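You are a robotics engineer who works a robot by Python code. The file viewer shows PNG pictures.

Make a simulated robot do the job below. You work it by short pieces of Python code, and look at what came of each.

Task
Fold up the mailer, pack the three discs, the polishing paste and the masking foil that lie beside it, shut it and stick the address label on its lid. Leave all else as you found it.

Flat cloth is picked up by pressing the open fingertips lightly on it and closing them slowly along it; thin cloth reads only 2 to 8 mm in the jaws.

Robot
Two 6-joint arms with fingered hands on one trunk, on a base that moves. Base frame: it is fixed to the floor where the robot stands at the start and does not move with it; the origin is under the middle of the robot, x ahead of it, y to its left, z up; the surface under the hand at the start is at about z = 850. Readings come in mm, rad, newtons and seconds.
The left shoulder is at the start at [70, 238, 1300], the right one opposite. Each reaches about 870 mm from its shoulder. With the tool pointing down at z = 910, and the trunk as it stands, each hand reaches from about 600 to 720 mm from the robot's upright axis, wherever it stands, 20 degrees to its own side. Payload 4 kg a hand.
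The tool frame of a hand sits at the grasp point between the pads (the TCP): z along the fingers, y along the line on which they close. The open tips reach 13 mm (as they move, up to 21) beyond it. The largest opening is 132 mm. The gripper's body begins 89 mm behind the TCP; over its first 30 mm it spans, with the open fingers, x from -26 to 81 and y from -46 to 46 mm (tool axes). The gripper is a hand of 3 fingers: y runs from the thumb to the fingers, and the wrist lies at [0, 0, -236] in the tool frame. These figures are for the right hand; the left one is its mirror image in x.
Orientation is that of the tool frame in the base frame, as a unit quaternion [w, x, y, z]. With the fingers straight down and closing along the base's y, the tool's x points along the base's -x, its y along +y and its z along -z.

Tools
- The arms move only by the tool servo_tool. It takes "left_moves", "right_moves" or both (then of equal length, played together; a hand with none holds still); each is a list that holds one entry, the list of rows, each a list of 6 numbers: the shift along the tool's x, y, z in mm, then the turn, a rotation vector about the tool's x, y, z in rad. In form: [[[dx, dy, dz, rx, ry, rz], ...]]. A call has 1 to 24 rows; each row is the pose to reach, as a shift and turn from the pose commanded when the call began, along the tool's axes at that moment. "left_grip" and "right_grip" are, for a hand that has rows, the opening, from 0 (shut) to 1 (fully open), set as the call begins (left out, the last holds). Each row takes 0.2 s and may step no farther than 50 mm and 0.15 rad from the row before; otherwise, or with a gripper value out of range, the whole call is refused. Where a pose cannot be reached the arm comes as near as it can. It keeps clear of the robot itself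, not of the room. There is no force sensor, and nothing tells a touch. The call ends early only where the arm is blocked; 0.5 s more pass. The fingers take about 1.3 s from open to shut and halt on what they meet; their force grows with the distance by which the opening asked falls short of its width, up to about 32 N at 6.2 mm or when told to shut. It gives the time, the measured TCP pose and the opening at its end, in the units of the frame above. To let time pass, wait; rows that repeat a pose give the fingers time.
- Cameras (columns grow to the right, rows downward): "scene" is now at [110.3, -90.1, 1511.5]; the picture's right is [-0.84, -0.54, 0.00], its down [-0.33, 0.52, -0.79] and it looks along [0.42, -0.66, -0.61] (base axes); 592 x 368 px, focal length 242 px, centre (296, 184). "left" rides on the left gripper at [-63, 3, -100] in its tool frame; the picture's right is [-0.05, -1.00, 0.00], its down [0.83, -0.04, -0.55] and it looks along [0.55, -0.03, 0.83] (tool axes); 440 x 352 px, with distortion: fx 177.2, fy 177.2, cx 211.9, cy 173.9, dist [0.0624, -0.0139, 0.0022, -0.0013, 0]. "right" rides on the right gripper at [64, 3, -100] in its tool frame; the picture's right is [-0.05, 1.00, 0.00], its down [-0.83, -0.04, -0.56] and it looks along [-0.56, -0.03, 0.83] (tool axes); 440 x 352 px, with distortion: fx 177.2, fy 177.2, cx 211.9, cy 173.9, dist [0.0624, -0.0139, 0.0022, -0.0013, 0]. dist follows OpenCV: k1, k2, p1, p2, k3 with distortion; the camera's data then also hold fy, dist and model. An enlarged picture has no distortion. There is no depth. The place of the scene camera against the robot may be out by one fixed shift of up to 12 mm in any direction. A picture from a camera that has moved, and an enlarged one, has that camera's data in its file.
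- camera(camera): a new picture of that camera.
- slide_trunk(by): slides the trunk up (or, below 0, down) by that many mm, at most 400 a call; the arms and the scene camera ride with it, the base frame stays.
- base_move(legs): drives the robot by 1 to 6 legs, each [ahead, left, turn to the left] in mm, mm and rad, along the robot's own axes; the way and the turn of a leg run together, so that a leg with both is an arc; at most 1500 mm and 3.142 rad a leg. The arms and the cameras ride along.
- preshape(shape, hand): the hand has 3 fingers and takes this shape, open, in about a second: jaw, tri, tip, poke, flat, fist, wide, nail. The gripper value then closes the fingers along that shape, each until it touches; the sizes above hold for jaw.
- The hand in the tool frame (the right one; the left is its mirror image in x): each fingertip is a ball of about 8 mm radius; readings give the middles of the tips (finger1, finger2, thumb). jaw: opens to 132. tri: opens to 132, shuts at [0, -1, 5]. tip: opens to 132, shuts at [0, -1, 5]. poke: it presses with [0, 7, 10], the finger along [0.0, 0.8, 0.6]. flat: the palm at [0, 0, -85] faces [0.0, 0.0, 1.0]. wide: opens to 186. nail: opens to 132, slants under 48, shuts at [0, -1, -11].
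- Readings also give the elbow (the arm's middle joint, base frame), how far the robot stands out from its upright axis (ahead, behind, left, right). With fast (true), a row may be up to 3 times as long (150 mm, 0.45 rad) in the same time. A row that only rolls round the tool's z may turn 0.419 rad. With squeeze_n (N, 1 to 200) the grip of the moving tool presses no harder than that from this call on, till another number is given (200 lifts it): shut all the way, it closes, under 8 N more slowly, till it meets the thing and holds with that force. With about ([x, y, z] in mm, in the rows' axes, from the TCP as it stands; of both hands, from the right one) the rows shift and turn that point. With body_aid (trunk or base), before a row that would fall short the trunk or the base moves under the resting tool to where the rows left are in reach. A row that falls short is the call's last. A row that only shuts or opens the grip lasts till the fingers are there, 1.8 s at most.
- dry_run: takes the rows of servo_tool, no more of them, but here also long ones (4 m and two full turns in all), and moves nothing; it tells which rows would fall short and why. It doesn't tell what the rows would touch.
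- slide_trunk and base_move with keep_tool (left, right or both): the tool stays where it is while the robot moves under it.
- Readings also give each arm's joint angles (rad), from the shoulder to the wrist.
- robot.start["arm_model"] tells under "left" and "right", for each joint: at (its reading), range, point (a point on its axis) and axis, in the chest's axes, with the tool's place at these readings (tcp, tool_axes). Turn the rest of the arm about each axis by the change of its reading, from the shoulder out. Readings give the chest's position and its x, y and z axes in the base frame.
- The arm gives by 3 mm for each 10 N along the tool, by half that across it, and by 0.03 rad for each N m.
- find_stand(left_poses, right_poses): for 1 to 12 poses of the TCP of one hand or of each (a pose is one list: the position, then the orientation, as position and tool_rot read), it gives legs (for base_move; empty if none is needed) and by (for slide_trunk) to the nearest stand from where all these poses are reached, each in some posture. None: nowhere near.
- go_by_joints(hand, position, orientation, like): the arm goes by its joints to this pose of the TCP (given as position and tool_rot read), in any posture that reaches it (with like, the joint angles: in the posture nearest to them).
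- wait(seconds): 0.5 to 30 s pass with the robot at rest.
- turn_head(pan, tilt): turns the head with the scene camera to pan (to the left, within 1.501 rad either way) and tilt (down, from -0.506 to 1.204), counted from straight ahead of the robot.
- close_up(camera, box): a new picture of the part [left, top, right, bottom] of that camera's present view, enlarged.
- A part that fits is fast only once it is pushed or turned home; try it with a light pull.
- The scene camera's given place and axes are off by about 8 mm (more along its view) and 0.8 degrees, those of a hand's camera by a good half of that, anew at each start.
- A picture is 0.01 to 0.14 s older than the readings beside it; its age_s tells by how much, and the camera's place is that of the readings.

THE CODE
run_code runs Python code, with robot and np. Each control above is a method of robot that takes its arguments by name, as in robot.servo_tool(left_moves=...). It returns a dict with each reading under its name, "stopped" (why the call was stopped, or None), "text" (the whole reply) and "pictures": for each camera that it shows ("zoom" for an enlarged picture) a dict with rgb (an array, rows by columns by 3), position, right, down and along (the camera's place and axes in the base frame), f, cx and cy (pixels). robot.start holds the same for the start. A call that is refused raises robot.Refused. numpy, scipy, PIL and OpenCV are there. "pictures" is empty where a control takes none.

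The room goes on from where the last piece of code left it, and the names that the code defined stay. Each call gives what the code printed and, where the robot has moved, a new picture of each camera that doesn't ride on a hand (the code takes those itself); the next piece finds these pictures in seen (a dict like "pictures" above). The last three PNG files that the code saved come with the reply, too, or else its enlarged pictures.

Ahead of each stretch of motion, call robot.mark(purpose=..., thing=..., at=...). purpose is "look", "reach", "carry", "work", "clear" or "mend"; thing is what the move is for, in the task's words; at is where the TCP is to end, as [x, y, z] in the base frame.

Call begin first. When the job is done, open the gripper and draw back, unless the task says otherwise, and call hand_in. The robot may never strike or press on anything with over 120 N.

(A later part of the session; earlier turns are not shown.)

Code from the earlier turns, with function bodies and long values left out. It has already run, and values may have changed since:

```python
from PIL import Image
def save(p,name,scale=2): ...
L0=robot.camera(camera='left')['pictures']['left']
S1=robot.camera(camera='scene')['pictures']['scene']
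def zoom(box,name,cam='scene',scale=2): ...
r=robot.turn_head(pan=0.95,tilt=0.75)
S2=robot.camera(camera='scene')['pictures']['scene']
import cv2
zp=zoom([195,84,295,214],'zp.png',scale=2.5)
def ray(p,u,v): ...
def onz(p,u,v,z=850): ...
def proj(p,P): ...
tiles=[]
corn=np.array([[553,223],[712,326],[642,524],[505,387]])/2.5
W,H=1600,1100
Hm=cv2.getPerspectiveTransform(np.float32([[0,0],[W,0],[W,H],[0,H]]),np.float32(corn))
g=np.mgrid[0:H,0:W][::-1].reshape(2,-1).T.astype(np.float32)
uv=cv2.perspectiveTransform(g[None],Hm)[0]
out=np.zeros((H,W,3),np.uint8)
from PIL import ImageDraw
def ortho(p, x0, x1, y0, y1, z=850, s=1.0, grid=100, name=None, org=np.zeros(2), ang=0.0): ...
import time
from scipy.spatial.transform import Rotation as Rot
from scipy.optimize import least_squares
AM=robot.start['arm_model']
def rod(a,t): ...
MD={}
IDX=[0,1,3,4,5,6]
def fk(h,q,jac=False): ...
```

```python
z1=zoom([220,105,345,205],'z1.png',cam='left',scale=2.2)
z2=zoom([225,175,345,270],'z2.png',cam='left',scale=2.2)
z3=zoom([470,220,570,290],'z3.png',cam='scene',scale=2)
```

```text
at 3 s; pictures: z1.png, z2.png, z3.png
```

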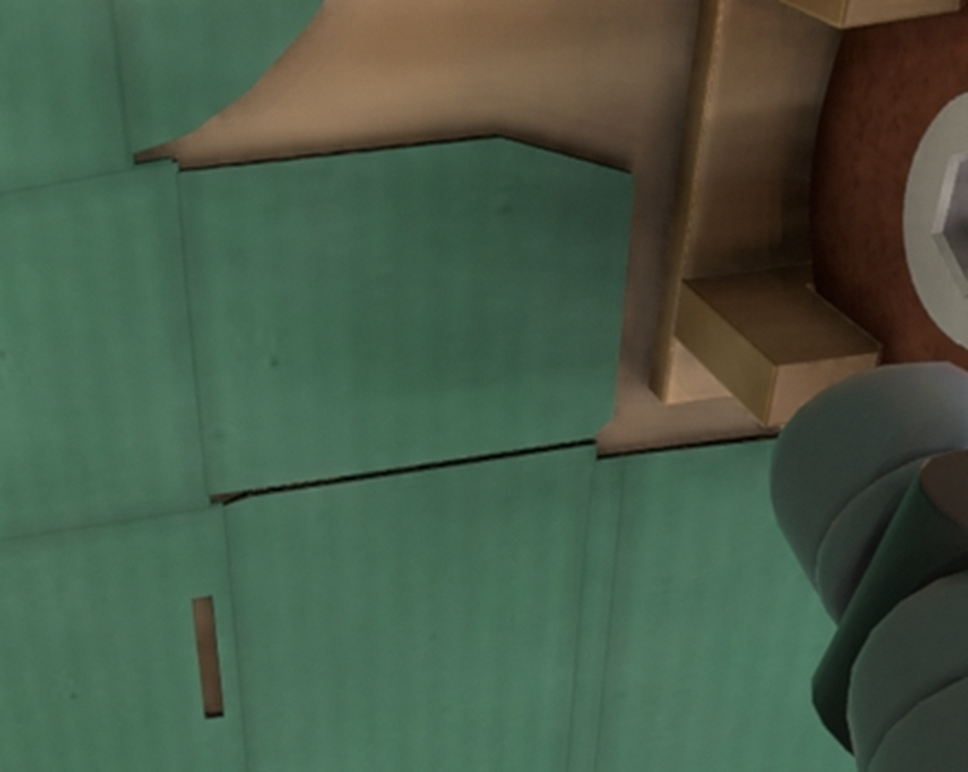

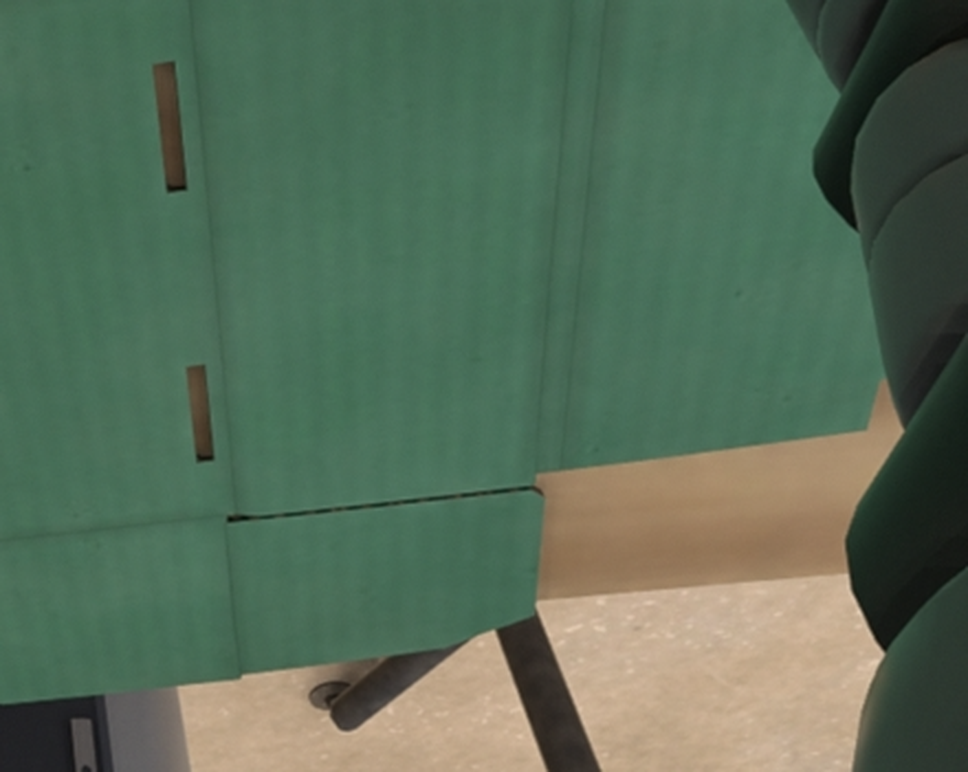

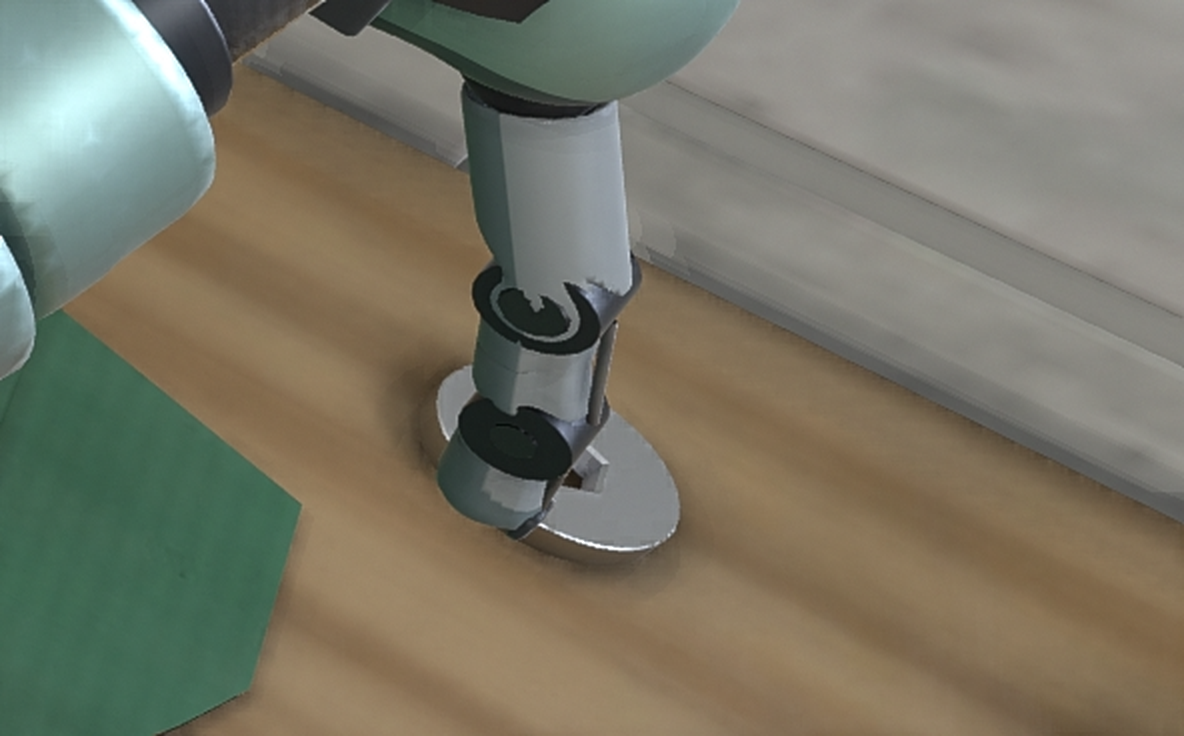

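```python
print({k:v for k,v in z1.items() if k!='rgb'},z1['rgb'].shape)
PICS={}
def hires(cam,n=3,box=None,key=None):
    rr=robot.camera(camera=cam); p=rr['pictures'][cam]
    h,w=p['rgb'].shape[:2]
    if box is None: box=[0,0,w,h]
    tw,th=w/n,h/n
    nx=max(1,int(np.ceil((box[2]-box[0]-tw)/(tw*0.9)-1e-6))+1); ny=max(1,int(np.ceil((box[3]-box[1]-th)/(th*0.9)-1e-6))+1)
    xs=np.linspace(box[0],max(box[0],box[2]-tw),nx); ys=np.linspace(box[1],max(box[1],box[3]-th),ny)
    F=p['f']*n; cx=(p['cx']-box[0])*n; cy=(p['cy']-box[1])*n
    Wd=int((box[2]-box[0])*n); Hd=int((box[3]-box[1])*n)
    acc=np.zeros((Hd,Wd,3),np.float32); wt=np.zeros((Hd,Wd),np.float32)
    Rp=np.array([p['right'],p['down'],p['along']]).T
    Ko=np.array([[F,0,cx-.5],[0,F,cy-.5],[0,0,1]])
    for x in xs:
        for y in ys:
            x_=min(x,w-tw); y_=min(y,h-th)
            t=robot.close_up(camera=cam,box=[int(round(x_)),int(round(y_)),int(round(x_+tw)),int(round(y_+th))])['pictures']['zoom']
            Rt=np.array([t['right'],t['down'],t['along']]).T
            Kt=np.array([[t['f'],0,t['cx']-.5],[0,t.get('fy',t['f']),t['cy']-.5],[0,0,1]])
            Hm=Ko@np.linalg.inv(Rp)@Rt@np.linalg.inv(Kt)
            hh,ww=t['rgb'].shape[:2]
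            wy=np.minimum(np.arange(hh),np.arange(hh)[::-1]); wx=np.minimum(np.arange(ww),np.arange(ww)[::-1])
            wm=np.clip(np.minimum(wy[:,None],wx[None,:])-1,0,25).astype(np.float32)
            wi=cv2.warpPerspective(wm,Hm,(Wd,Hd))
            acc+=cv2.warpPerspective(t['rgb'],Hm,(Wd,Hd),flags=cv2.INTER_CUBIC).astype(np.float32)*wi[...,None]; wt+=wi
    img=np.clip(acc/np.maximum(wt,1e-3)[...,None],0,255).astype(np.uint8)
    q=dict(rgb=img,position=np.array(p['position']),right=np.array(p['right']),down=np.array(p['down']),along=np.array(p['along']),f=F,cx=cx,cy=cy,cam=cam,state={k:v for k,v in rr.items() if k not in('pictures','text')})
    if key: PICS[key]=q
    return q
t0=time.time()
hires('left',3,key='L0'); print(time.time()-t0)
hires('right',3,key='R0'); hires('scene',3,box=[200,120,592,368],key='S2')
print(time.time()-t0)
print(PICS['L0']['state'].keys())
Image.fromarray(PICS['L0']['rgb']).save('a.png'); Image.fromarray(PICS['R0']['rgb']).save('b.png')
```

```text
{'position': array([ 702.1,   95.7, 1116.1]), 'right': array([ 0.05, -1.  , -0.  ]), 'down': array([-0.83, -0.04,  0.56]), 'along': array([-0.56, -0.03, -0.83]), 'f': 625.2, 'cx': -22.9, 'cy': 241.3, 'age_s': 0.043} (351, 440, 3)
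9.528697490692139
23.63185143470764
dict_keys(['stopped', 'taken'])
at 3 s; pictures: a.png, b.png
```

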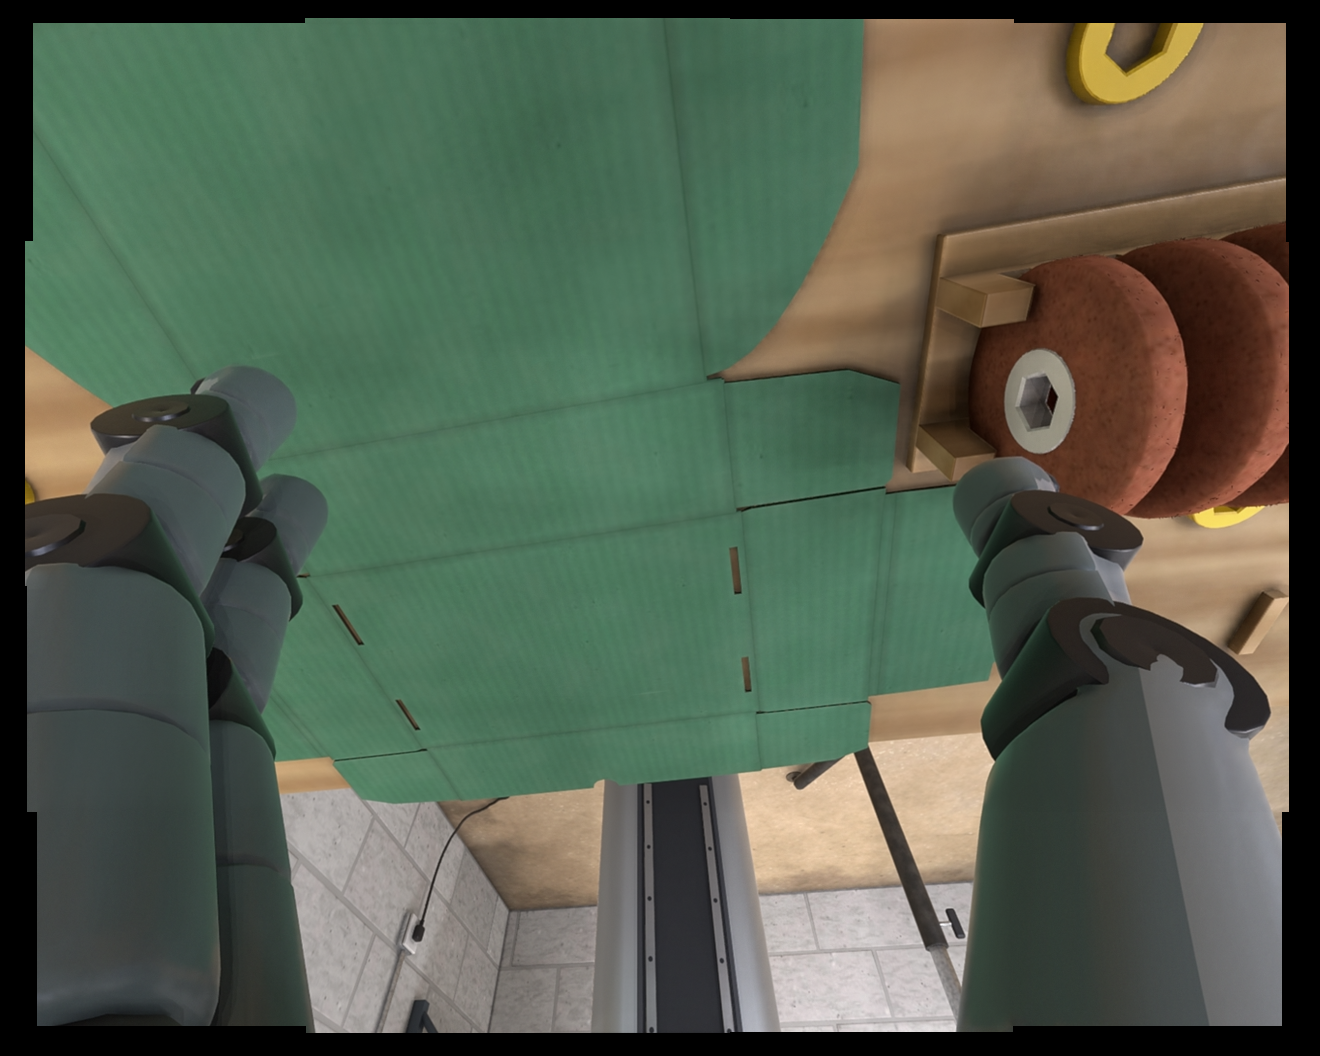

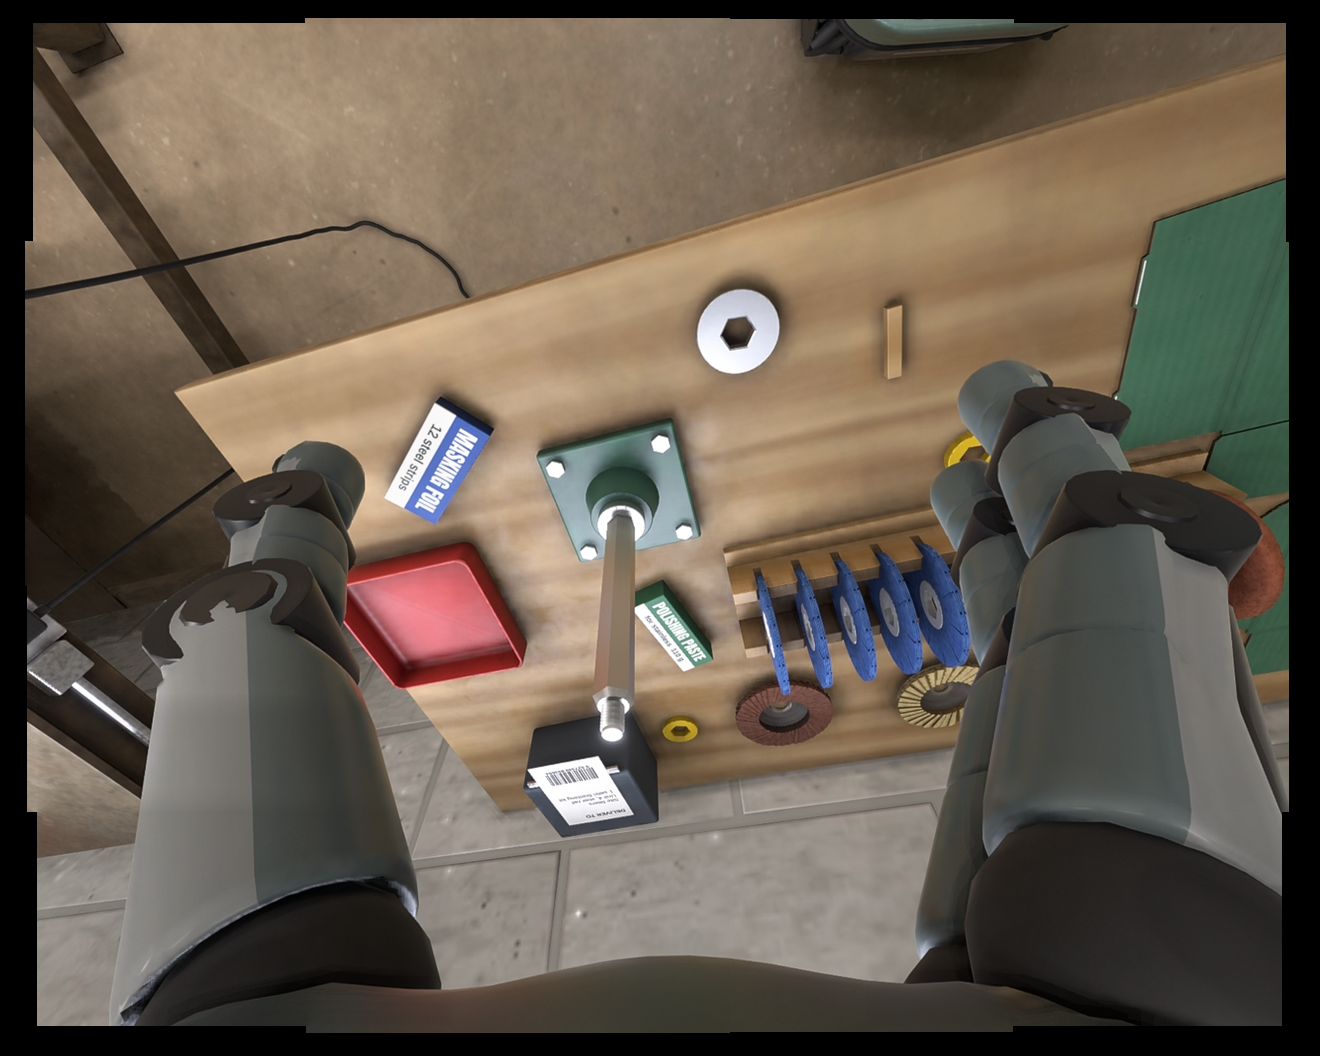

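```python
def ik1(h,p,R,q0,it=60,margin=0.0):
    m=MD[h]; q=np.array(q0,float).copy(); lo=m['rng'][:,0]+margin; hi=m['rng'][:,1]-margin; lo[2]=hi[2]=0
    for k in range(it):
        pc,Rc,J,pts=fk(h,q,True)
        E=R@Rc.T; w=np.array([E[2,1]-E[1,2],E[0,2]-E[2,0],E[1,0]-E[0,1]])/2; s=np.linalg.norm(w); a=np.arctan2(s,(np.trace(E)-1)/2)
        e=np.r_[p-pc,(w*a/s if s>1e-9 else w)*200]
        if np.linalg.norm(e)<0.05: break
        dq=J.T@np.linalg.solve(J@J.T+np.eye(6)*4,e)
        mx=np.abs(dq).max()
        if mx>0.4: dq*=0.4/mx
        q[IDX]+=dq; q=np.clip(q,lo,hi)
    return q,np.linalg.norm(e)
def ik_all(h,p,R):
    # analytic seeds (chest axes), refined numerically
    m=MD[h]; sg=1 if h=='left' else -1
    sh=m['pt'][1]; w=p-236.4*R[:,2]-sh; d=np.linalg.norm(w)
    if d>636.5 : return []
    l1=np.hypot(320.4,30.8); l2=np.hypot(315.5,29.1); a1=np.arctan2(30.8,320.4); a2=np.arctan2(29.1,315.5)
    c=(d*d-l1*l1-l2*l2)/(2*l1*l2)
    if abs(c)>1: return []
    q4=np.arccos(c)+a1+a2
    vx=30.8+l2*np.sin(q4-a2); vz=320.4+l2*np.cos(q4-a2)
    s2=sg*w[1]/vz
    if abs(s2)>1: return []
    out=[]
    for q2 in (np.arcsin(s2),np.pi-np.arcsin(s2)):
        q1=np.arctan2(w[0],-w[2])-np.arctan2(vx,vz*np.cos(q2))
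        q1=(q1+1.6)%(2*np.pi)-1.6
        q=np.array([q1,q2,0,q4,0,0,0])
        _,R0_,J,_=fk(h,q,True); A=J[3:,3:]/200   # wrist axes at zero
        E=R@R0_.T; ez=A[:,0]; ey=A[:,1]-ez*(ez@A[:,1]); ey/=np.linalg.norm(ey); B=np.array([np.cross(ey,ez),ey,ez]).T
        s7=np.sign(A[:,2]@ez)
        import warnings
        with warnings.catch_warnings():
            warnings.simplefilter('ignore'); a,b,cc=Rot.from_matrix(B.T@E@B).as_euler('ZYZ')
        for (aa,bb,c2) in ((a,b,cc),(a+np.pi,-b,cc+np.pi)):
            wr=lambda x:(x+np.pi)%(2*np.pi)-np.pi
            qq=q.copy(); qq[4]=wr(aa); qq[5]=bb; qq[6]=wr(c2*s7)
            out.append(qq)
    return out
def marg(h,q):
    r_=MD[h]['rng']; return min(min(q[i]-r_[i,0],r_[i,1]-q[i]) for i in IDX)
# test
for h in ('left','right'):
    for q in ik_all(h,MD[h]['tcp'],MD[h]['R']): print(h,q,marg(h,q).round(2),np.round(fk(h,q)[0]-MD[h]['tcp'],1))
Rdown=np.diag([-1.,1,-1])
def mkR(z,y):
    z=np.array(z,float); z/=np.linalg.norm(z); y=np.array(y,float); y-=z*(y@z); y/=np.linalg.norm(y); return np.array([np.cross(y,z),y,z]).T
for zs in (1300,1400,1490):
  for zt in ([0,0,-1],[0,-.5,-.866]):
    print('trunk',zs,'tool z',zt,' left arm; columns y=400..-100')
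    for x in range(800,199,-60):
        row=''
        for y in range(400,-101,-50):
            R=mkR(zt,[0,1,0]); sol=ik_all('left',np.array([x,y,880-zs]),R)
            ms=[min(min(q[i]-MD['left']['rng'][i,0],MD['left']['rng'][i,1]-q[i]) for i in [0,1,3,5]) for q in sol]
            row+=' %4s'%('.' if not ms or max(ms)<0 else '%.2f'%max(ms))
        print(x,row)
```

```text
left [ 0.97 -0.29  0.    1.01  2.97  2.   -1.41] -0.1 [-0.  -0.5  0.3]
left [ 0.97 -0.29  0.    1.01 -0.18 -2.    1.74] 0.01 [-0.  -0.4  0.2]
left [-1.13  3.43  0.    1.01  0.15  0.99 -1.39] -0.86 [ 0.3 -0.3  3.4]
left [-1.13  3.43  0.    1.01 -3.   -0.99  1.75] -0.86 [ 0.3 -0.2  3.4]
right [ 0.38  1.32  0.    1.86 -1.69  2.01  1.89] -0.0 [-0.8 -0.7  0.9]
right [ 0.38  1.32  0.    1.86  1.45 -2.01 -1.26] -0.0 [-0.6 -0.8  1. ]
right [ 0.02  1.82  0.    1.86 -1.33  1.52  1.86] 0.49 [-0.9 -0.7  1.6]
right [ 0.02  1.82  0.    1.86  1.81 -1.52 -1.29] 0.49 [-0.7 -0.8  1.7]
trunk 1300 tool z [0, 0, -1]  left arm; columns y=400..-100
800     .    .    .    .    .    .    .    .    .    .    .
740     .    .    .    .    .    .    .    .    .    .    .
680     .    .    .    .    .    .    .    .    .    .    .
620  0.33 0.28 0.25 0.24 0.24 0.23 0.14 0.06    .    .    .
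560  0.18 0.13 0.10 0.09 0.10 0.12 0.08    .    .    .    .
500  0.11 0.05 0.01    . 0.00 0.04    .    .    .    .    .
440  0.13 0.03    .    .    . 0.00    .    .    .    .    .
380  0.25 0.09    .    .    .    .    .    .    .    .    .
320  0.35 0.27 0.02    .    .    .    .    .    .    .    .
260     .    . 0.07    .    .    .    .    .    .    .    .
200     .    .    .    .    .    .    .    .    .    .    .
trunk 1300 tool z [0, -0.5, -0.866]  left arm; columns y=400..-100
800     .    .    .    .    .    .    .    .    .    .    .
740     .    .    .    .    .    .    .    .    .    .    .
680     .    .    .    .    .    .    .    .    .    .    .
620     . 0.32 0.34 0.32 0.32 0.33 0.36 0.27 0.18 0.10 0.04
560  0.25 0.23 0.22 0.21 0.21 0.21 0.22 0.24 0.13 0.03    .
500  0.24 0.23 0.21 0.19 0.16 0.14 0.13 0.15 0.06    .    .
440  0.34 0.33 0.29 0.23 0.16 0.10 0.08 0.08    .    .    .
380  0.59 0.56 0.47 0.35 0.22 0.11 0.04 0.04    .    .    .
320     .    . 0.45 0.37 0.31 0.15 0.03    .    .    .    .
260     .    .    . 0.22 0.16 0.13 0.06    .    .    .    .
200     .    .    .    . 0.04 0.01 0.00    .    .    .    .
trunk 1400 tool z [0, 0, -1]  left arm; columns y=400..-100
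800     .    .    .    .    .    .    .    .    .    .    .
740     .    .    .    .    .    .    .    .    .    .    .
680     .    .    .    .    .    .    .    .    .    .    .
620     . 0.45 0.50 0.42 0.33 0.25    .    .    .    .    .
560  0.47 0.43 0.40 0.39 0.32 0.22 0.13 0.04    .    .    .
500  0.38 0.33 0.30 0.29 0.30 0.18 0.06    .    .    .    .
440  0.36 0.30 0.26 0.24 0.25 0.12    .    .    .    .    .
380  0.40 0.32 0.25 0.22 0.24 0.05    .    .    .    .    .
320  0.52 0.39 0.29 0.24 0.20    .    .    .    .    .    .
260  0.45 0.38 0.34 0.30 0.15    .    .    .    .    .    .
200  0.19 0.28 0.23 0.21 0.10    .    .    .    .    .    .
trunk 1400 tool z [0, -0.5, -0.866]  left arm; columns y=400..-100
800     .    .    .    .    .    .    .    .    .    .    .
740     .    .    .    .    .    .    .    .    .    .    .
680     .    .    .    .    .    .    .    .    .    .    .
620     .    .    .    .    .    .    .    .    .    .    .
560     . 0.50 0.47 0.46 0.46 0.46 0.36 0.26 0.17 0.09 0.02
500  0.42 0.41 0.41 0.40 0.39 0.39 0.35 0.23 0.13 0.03    .
440  0.44 0.44 0.42 0.40 0.37 0.35 0.34 0.20 0.07    .    .
380  0.55 0.54 0.50 0.45 0.40 0.35 0.32 0.15    .    .    .
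320  0.74 0.71 0.65 0.56 0.46 0.38 0.31 0.09    .    .    .
260  0.48 0.52 0.56 0.50 0.45 0.42 0.29 0.03    .    .    .
200     . 0.17 0.29 0.37 0.35 0.32 0.27    .    .    .    .
trunk 1490 tool z [0, 0, -1]  left arm; columns y=400..-100
800     .    .    .    .    .    .    .    .    .    .    .
740     .    .    .    .    .    .    .    .    .    .    .
680     .    .    .    .    .    .    .    .    .    .    .
620     .    .    .    .    .    .    .    .    .    .    .
560     . 0.50 0.50 0.42 0.33 0.25 0.17    .    .    .    .
500  0.67 0.62 0.52 0.42 0.32 0.22 0.13 0.05    .    .    .
440  0.61 0.57 0.54 0.43 0.30 0.19 0.08    .    .    .    .
380  0.61 0.56 0.52 0.43 0.29 0.15 0.02    .    .    .    .
320  0.66 0.60 0.55 0.44 0.27 0.10    .    .    .    .    .
260  0.66 0.67 0.61 0.44 0.24 0.05    .    .    .    .    .
200  0.46 0.48 0.50 0.45 0.22 0.00    .    .    .    .    .
trunk 1490 tool z [0, -0.5, -0.866]  left arm; columns y=400..-100
800     .    .    .    .    .    .    .    .    .    .    .
740     .    .    .    .    .    .    .    .    .    .    .
680     .    .    .    .    .    .    .    .    .    .    .
620     .    .    .    .    .    .    .    .    .    .    .
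560     .    .    .    .    .    .    .    .    .    .    .
500     . 0.33 0.64 0.63 0.55 0.46 0.36 0.27 0.18 0.10 0.03
440  0.61 0.60 0.60 0.59 0.57 0.46 0.35 0.24 0.14 0.05    .
380  0.62 0.63 0.62 0.61 0.59 0.48 0.35 0.22 0.10    .    .
320  0.70 0.70 0.69 0.66 0.63 0.49 0.34 0.19 0.05    .    .
260  0.76 0.73 0.71 0.71 0.67 0.50 0.33 0.16    .    .    .
200  0.54 0.52 0.52 0.53 0.54 0.51 0.32 0.13    .    .    .
at 3 s; pictures: none, as the robot has not moved
```

```python
ST={}
def upd(r):
    global ST
    ST={k:v for k,v in r.items() if k not in ('pictures','text')}
    if r.get('stopped'): print('STOPPED:',r['stopped'])
    return r
robot.mark(purpose='reach',thing='mailer',at=[615,265,1116])
upd(robot.slide_trunk(by=100))
upd(robot.base_move(legs=[[15,30,0.232]]))
r=upd(robot.turn_head(pan=0.0,tilt=1.05))
print(r['text'])
hires('scene',3,key='S3'); hires('left',3,key='L1'); hires('right',3,key='R1')
for k in ('S3','L1','R1'): PICS[k]['state']=dict(ST); Image.fromarray(PICS[k]['rgb']).save(k+'.png')
```

```text
t: 8.6
left_position: [611.9, 268.6, 1116.3]
left_tool_rot: [-0.001, -0.117, 0.993, 0.0]
left_width: 131.7
left_shape: jaw
left_fingertips: [[-12.5, 74.4, 4.7], [12.8, 74.8, 4.9], [0.4, -75.0, 4.1]]
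left_joint angles: [0.969, -0.286, 0.0, 1.014, -0.176, -1.995, 1.735]
left_elbow: [306.3, 254.3, 1250.4]
right_position: [525.6, -349.8, 1229.3]
right_tool_rot: [-0.001, -0.115, 0.993, 0.001]
right_width: 131.8
right_shape: jaw
right_fingertips: [[12.5, 73.7, 4.4], [-12.1, 73.5, 5.0], [0.2, -74.6, 3.6]]
right_joint angles: [0.007, 1.827, 0.0, 1.864, -1.323, 1.503, 1.855]
right_elbow: [231.7, -479.2, 1481.1]
trunk travel left (down, up): [-846.0, 94.0]
robot x, y, heading: [13.4, 31.6, 0.229]
stands out: [726.0, 264.0, 304.0, 619.0]
chest position: [16.2, 30.9, 1399.4]
chest axes: [[0.973, 0.2307, -0.0027], [-0.2307, 0.973, 0.0016], [0.003, -0.0009, 1.0]]
head pan, tilt: [0.0, 1.051]
at 9 s; pictures: scene, S3.png, L1.png, R1.png
```

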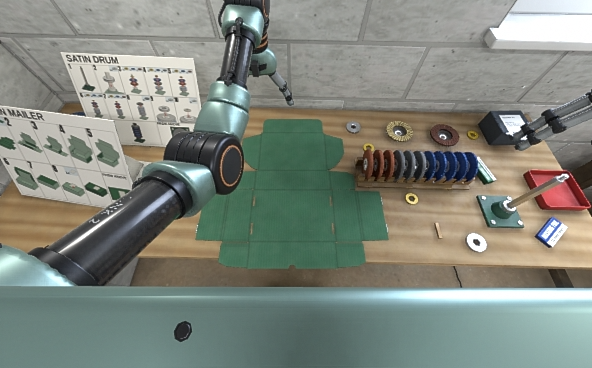

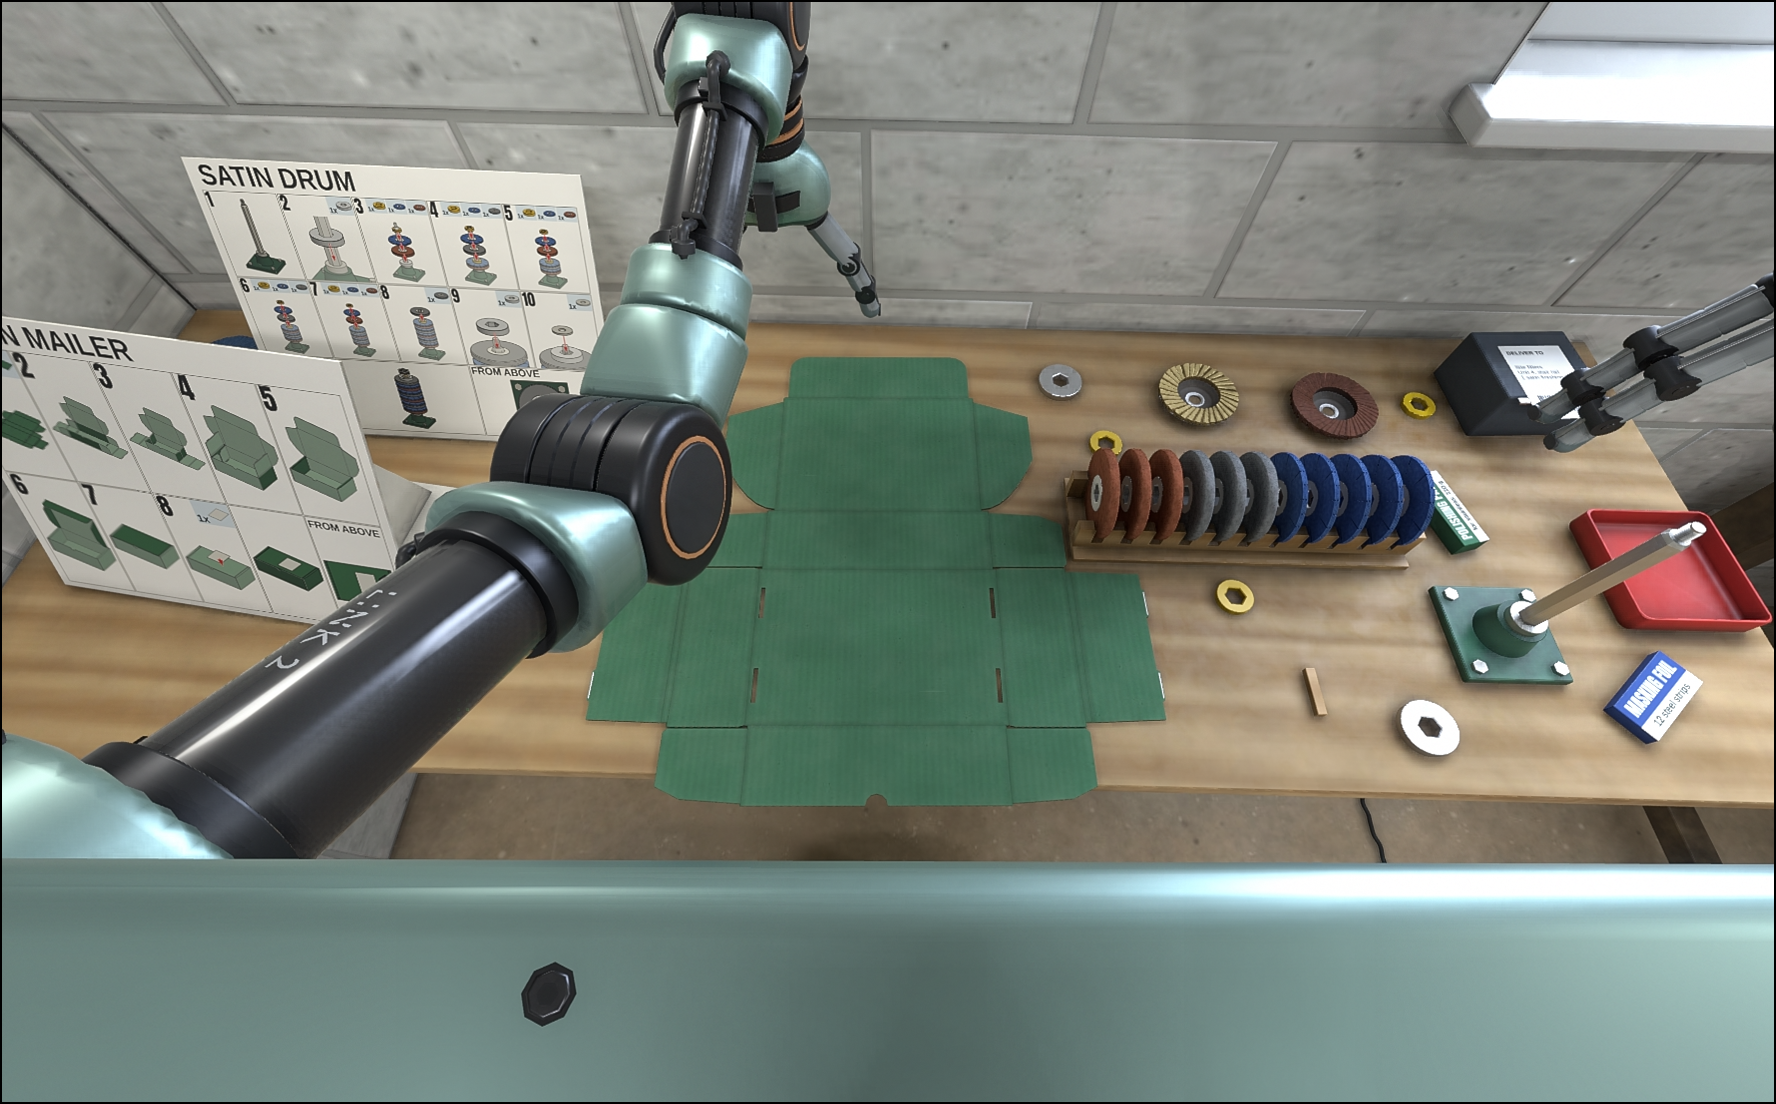

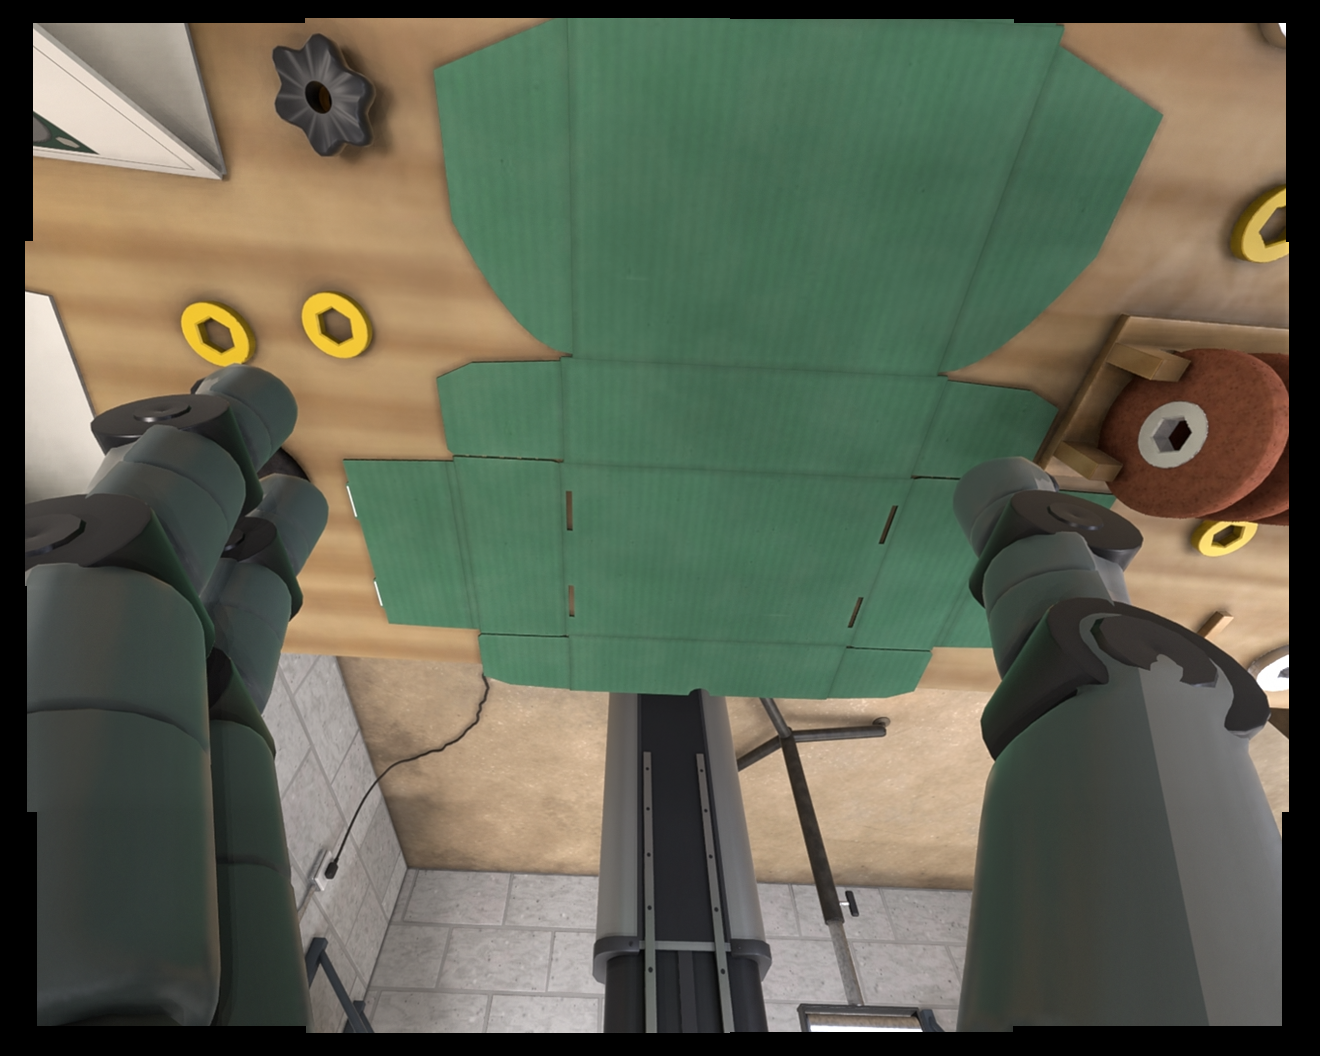

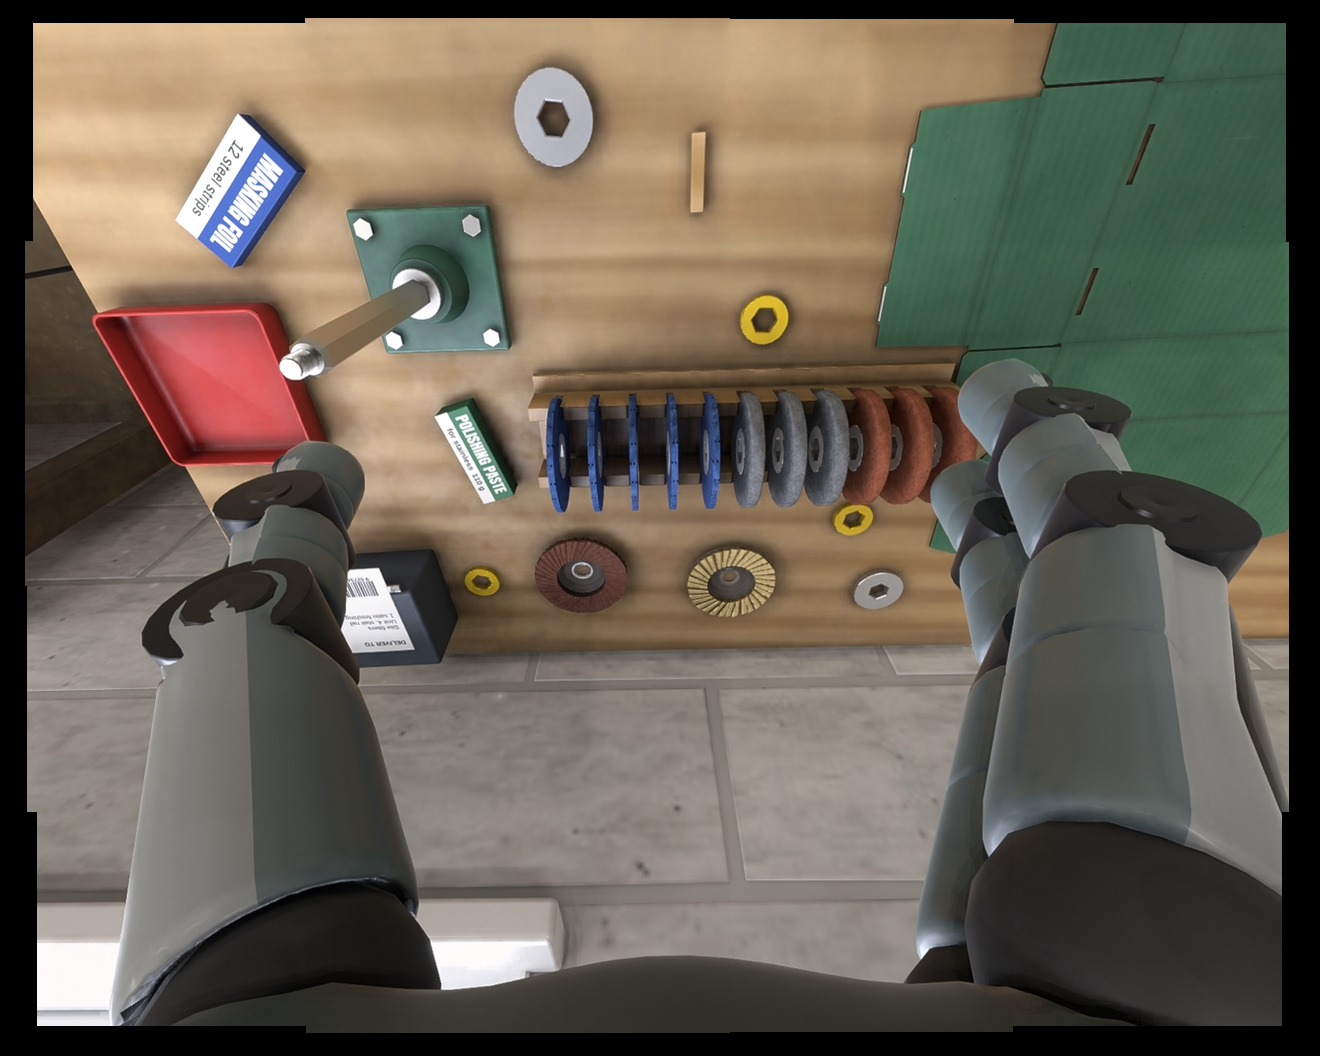

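```python
zz=zoom([30,85,129,146],'z1.png')
zz2=zoom([50,50,205,150],'z2.png')
print(onz(PICS['S3'],232,342,880),onz(PICS['S3'],195,310,865))
```

```text
[ 636.64 1072.79  880.  ] [ 689.04 1186.22  865.  ]
at 9 s; pictures: z1.png, z2.png
```

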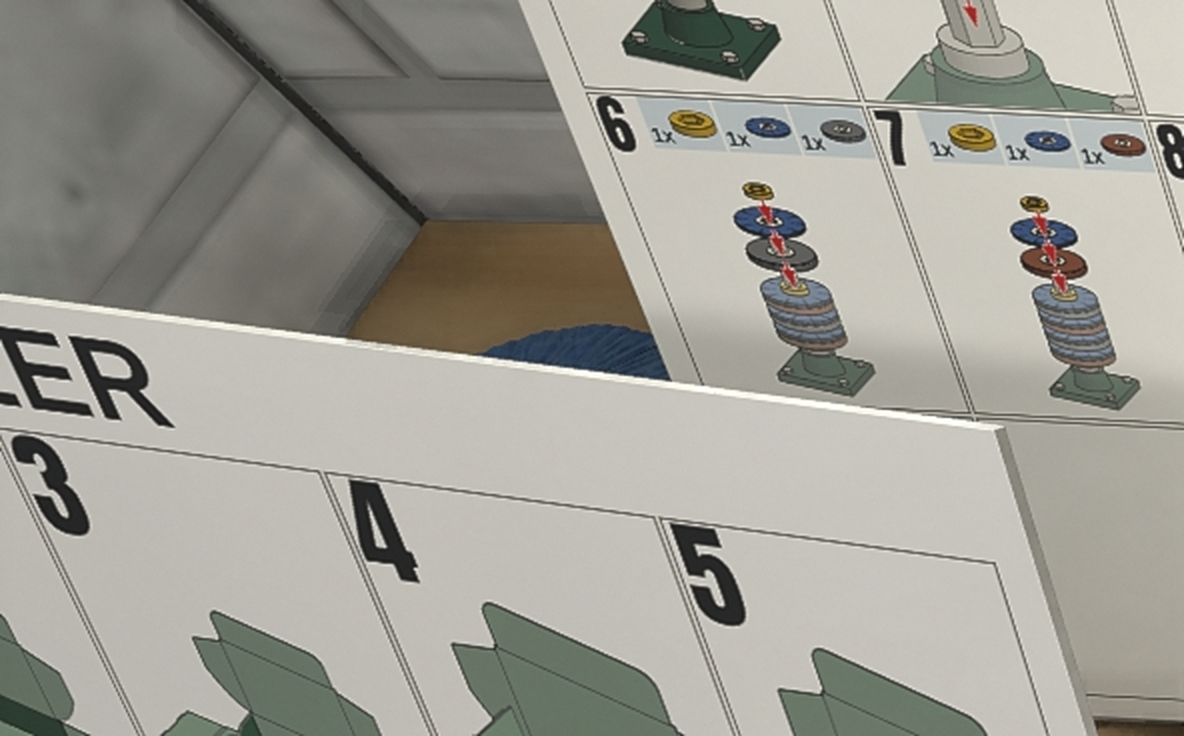

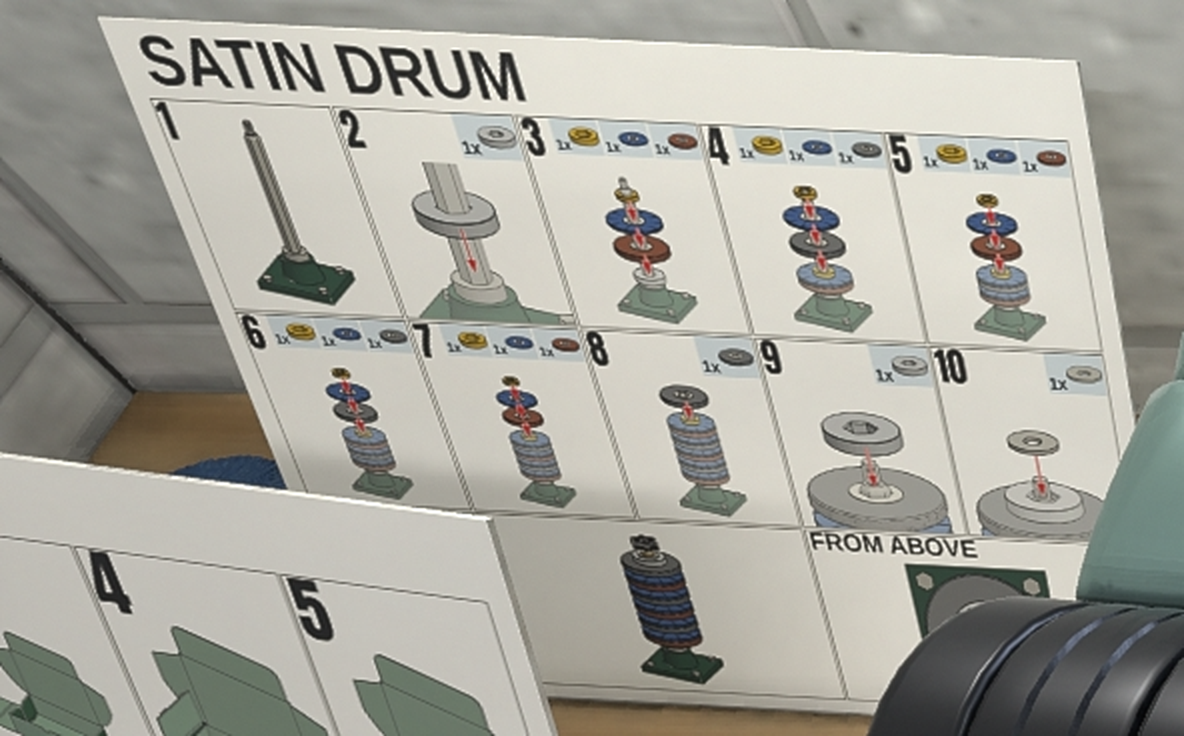

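```python
OBS={
'sRR':{'S3':(992,603),'L0':(735,570),'L1':(888,525),'R1':(1087,291)},
'sRF':{'S3':(999,685),'L0':(746,674),'L1':(856,612),'R1':(1140,154)},
'sLR':{'S3':(762,603),'L0':(348,625),'L1':(569,511)},
'sLF':{'S3':(754,685),'L0':(408,714),'L1':(571,601)},
'cRinF':{'S3':(1166,720),'L0':(988,681),'R1':(920,110),'R0':(1153,221)},
'cRinR':{'S3':(1140,575),'R1':(877,346)},
'cLinF':{'S3':(587,720),'L1':(389,623)},
'cRdust':{'S3':(1028,417),'L1':(1163,115),'R1':(930,547)},
'cLidR':{'S3':(984,511),'L0':(707,377),'L1':(938,375)},
'cLidL':{'S3':(776,511),'L1':(572,356)},
'cBaseRR':{'S3':(992,567),'L0':(738,510),'L1':(912,477),'R1':(1060,346)},
'cBaseRF':{'S3':(1006,727),'L0':(757,713),'L1':(847,648),'R1':(1162,79)},
'cBaseLF':{'S3':(747,727),'L0':(426,750),'L1':(568,636)},
'cBaseLR':{'S3':(763,567),'L0':(308,576),'L1':(562,461)},
'cEarRR':{'L0':(899,383),'L1':(1060,410)},
'yFront':{'S3':(1235,595),'L1':(1226,537),'R1':(764,319)},
'flW':{'S3':(1431,727),'R1':(553,117),'R0':(738,332)},
'flG':{'S3':(1060,380),'R1':(878,590)},
'foil1':{'S3':(1661,652),'R1':(236,267),'R0':(436,524)},
'foil2':{'S3':(1703,677),'R1':(175,220),'R0':(385,496)},
'foil3':{'S3':(1651,743),'R1':(239,114),'R0':(439,399)},
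'tuckR':{'S3':(969,398),'L1':(1063,26)},
'spin':{'S3':(1696,529),'R1':(292,367),'R0':(611,733)},
'yDisp':{'S3':(1419,404),'R1':(482,582),'R0':(680,731)},
'bolt1':{'S3':(1480,666),'R1':(471,225),'R0':(660,443)},
'bolt2':{'S3':(1561,668),'R1':(363,229),'R0':(555,469)},
}
def slotc(img,u,v):
    a=img.astype(int); m=((a[...,0]-a[...,1])>-12).astype(np.uint8)
    x0,y0=int(u)-45,int(v)-45
    n,lab,st,ce=cv2.connectedComponentsWithStats(m[y0:y0+90,x0:x0+90])
    d=[np.hypot(c[0]-45,c[1]-45) if (i>0 and st[i,4]>15) else 1e9 for i,c in enumerate(ce)]
    i=int(np.argmin(d)); return (ce[i][0]+x0+.5,ce[i][1]+y0+.5)
for k in ('sRR','sRF','sLR','sLF'):
    for pk,(u,v) in OBS[k].items():
        OBS[k][pk]=slotc(PICS[pk]['rgb'],u,v)
    print(k,{a:np.round(b,1) for a,b in OBS[k].items()})
CAL={c:np.zeros(6) for c in ('scene','left','right')}
def corr(p,cal=None,cam=None):
    cam=cam or p['cam']; c=(cal or CAL)[cam]
    Rm=np.array([p['right'],p['down'],p['along']]).T
    U,_,Vt=np.linalg.svd(Rm); Rm=U@Vt
    R2=Rm@rod(c[3:]/(np.linalg.norm(c[3:])+1e-12),np.linalg.norm(c[3:]))
    q=dict(p); q['position']=np.array(p['position'])+Rm@c[:3]; q['right'],q['down'],q['along']=R2.T; return q
def tri(obs,pics=None):
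    A=np.zeros((3,3)); b=np.zeros(3); rs=[]
    for pk,(u,v) in obs.items():
        o,d=ray(corr(PICS[pk]),u,v); Mx=np.eye(3)-np.outer(d,d); A+=Mx; b+=Mx@o; rs.append((o,Mx))
    P=np.linalg.solve(A,b); return P,[round(float(np.linalg.norm(Mx@(P-o))),1) for o,Mx in rs]
def bundle(OBS,extra=None,verbose=True):
    names=list(OBS); pks=sorted({pk for o in OBS.values() for pk in o}); cams=['scene','left','right']
    x0=np.r_[np.concatenate([CAL[c]*[1,1,1,1000,1000,1000] for c in cams]),np.zeros(6*len(pks)),np.concatenate([tri(OBS[n])[0] for n in names])]
    def un(x):
        cal={c:x[6*i:6*i+6]/[1,1,1,1000,1000,1000] for i,c in enumerate(cams)}
        pe=x[18:18+6*len(pks)].reshape(-1,6); return cal,pe,x[18+6*len(pks):].reshape(-1,3)
    def res(x):
        cal,pe,P=un(x); out=[]
        for j,pk in enumerate(pks):
            p=PICS[pk]; q=corr(p,{p['cam']:cal[p['cam']]+pe[j]/[1,1,1,1000,1000,1000]})
            ii=[i for i,n in enumerate(names) if pk in OBS[n]]
            out.append((proj(q,P[ii])-np.array([OBS[names[i]][pk] for i in ii])).ravel()/0.8)
        out.append(x[:6]/[7,7,9,9,9,9]); out.append(x[6:12]/[2.5,2.5,3.5,5,5,5]); out.append(x[12:18]/[2.5,2.5,3.5,5,5,5])
        out.append((pe/[.5,.5,.5,1.2,1.2,1.2]).ravel())
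        if extra: out.append(extra(cal,dict(zip(names,P))))
        return np.concatenate(out)
    s=least_squares(res,x0,loss='soft_l1',f_scale=2)
    cal,pe,P=un(s.x); CAL.update(cal)
    cov=np.linalg.inv(s.jac.T@s.jac); sd=np.sqrt(np.diag(cov))[18+6*len(pks):].reshape(-1,3)
    if verbose:
        print('rms',np.sqrt(np.mean(s.fun**2)))
        for c in cams: print(c,cal[c]*[1,1,1,1000,1000,1000])
        for n,p_,s_ in zip(names,P,sd): print(n,p_.round(1),s_.round(1))
    return dict(zip(names,P))
PT=bundle(OBS)
```

```text
sRR {'S3': array([992.5, 603.2]), 'L0': array([735.5, 570.1]), 'L1': array([888.3, 524.4]), 'R1': array([1087.3,  291.4])}
sRF {'S3': array([999.1, 685.6]), 'L0': array([746.5, 673.9]), 'L1': array([855.4, 612.2]), 'R1': array([1140.6,  154.4])}
sLR {'S3': array([762.1, 603.4]), 'L0': array([348. , 624.4]), 'L1': array([569.3, 510.1])}
sLF {'S3': array([754.6, 686.1]), 'L0': array([407.8, 714.5]), 'L1': array([571.5, 600.7])}
rms 0.9756609582231998
scene [ -3.23   5.81 -10.49  -6.3    2.98  -2.58]
left [-0.26  2.17 12.83  4.87 -4.27 -1.95]
right [-2.56  4.31  1.37 -7.53 -5.74 -0.33]
sRR [491.9  25.6 851.8] [2.5 1.9 3.3]
sRF [399.3   3.3 852. ] [2.4 1.9 3.3]
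sLR [432.2 273.9 852. ] [2.7 2.3 3.5]
sLF [339.3 251.6 852. ] [2.6 2.3 3.5]
cRinF [ 403.2 -169.3  851.6] [2.4 1.9 3.3]
cRinR [ 563.9 -130.7  856.4] [2.7 2.1 3.6]
cLinF [264.8 406.2 852.7] [2.8 2.7 3.8]
cRdust [764.4  25.5 851.5] [3.2 2.2 3.5]
cLidR [609.7  57.4 850.2] [2.8 2.  3.4]
cLidL [551.5 297.6 851.4] [2.9 2.4 3.7]
cBaseRR [536.1  31.5 852.5] [2.6 1.9 3.3]
cBaseRF [357.8 -11.6 852.2] [2.4 1.9 3.4]
cBaseLF [296.  244.9 852.9] [2.6 2.3 3.6]
cBaseLR [474.3 287.5 853.7] [2.8 2.4 3.4]
cEarRR [612.8 -35.2 853.8] [2.8 2.2 3.8]
yFront [ 560.8 -235.1  856.1] [2.7 2.2 3.5]
flW [ 454.  -425.5  861.8] [2.6 2.4 3.5]
flG [831.   -8.3 857.6] [3.6 2.5 3.9]
foil1 [ 595.  -668.7  865.6] [3.3 3.6 4.2]
foil2 [ 568.4 -704.4  864.7] [3.3 3.9 4.4]
foil3 [ 491.1 -642.8  857.2] [3.  3.4 4. ]
tuckR [777.7 102.6 854.7] [3.3 2.5 4. ]
spin [ 580.3 -512.5 1076.8] [2.8 2.6 3.3]
yDisp [ 903.1 -468.4  855.5] [4.1 3.2 4.2]
bolt1 [ 531.4 -480.7  866. ] [2.8 2.6 3.6]
bolt2 [ 549.1 -562.9  865.9] [3.  2.9 3.7]
at 9 s; pictures: none, as the robot has not moved
```

```python
def q2R(q): return Rot.from_quat([q[1],q[2],q[3],q[0]]).as_matrix()
def R2q(R):
    q=Rot.from_matrix(R).as_quat(); return [float(q[3]),float(q[0]),float(q[1]),float(q[2])]
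def pose(h,st=None):
    st=st or ST; return np.array(st[h+'_position'],float),q2R(st[h+'_tool_rot'])
def tips(h,st=None):
    st=st or ST; p,R=pose(h,st); return p+np.array(st[h+'_fingertips'])@R.T
def circ(p,C,rad,n=40):
    d=C-p['position']; D=np.linalg.norm(d); d/=D; a=np.cross(d,[0.3,0.5,0.8]); a/=np.linalg.norm(a); b=np.cross(d,a)
    t=np.linspace(0,2*np.pi,n); rr=rad/np.sqrt(1-(rad/D)**2)
    return proj(p,C+rr*(np.outer(np.cos(t),a)+np.outer(np.sin(t),b)))
ims=[]
for pk,h in (('L1','left'),('R1','right')):
    p=PICS[pk]; im=Image.fromarray(p['rgb']).resize((2640,2112)); d=ImageDraw.Draw(im)
    for q,col in ((p,'red'),(corr(p),'yellow')):
        for T in tips(h): d.line([tuple(2*x) for x in circ(q,T,8)],fill=col,width=1)
    for T in ([0,2] if h=='left' else [0,2]):
        uv=proj(p,tips(h)[[0,1]].mean(0) if T==0 else tips(h)[2])[0]*2
        ims.append(im.crop((int(uv[0]-200),int(uv[1]-250),int(uv[0]+200),int(uv[1]+250))))
W_=Image.new('RGB',(1600,500))
for i,im in enumerate(ims): W_.paste(im,(400*i,0))
W_.save('a.png')
```

```text
at 9 s; pictures: a.png
```

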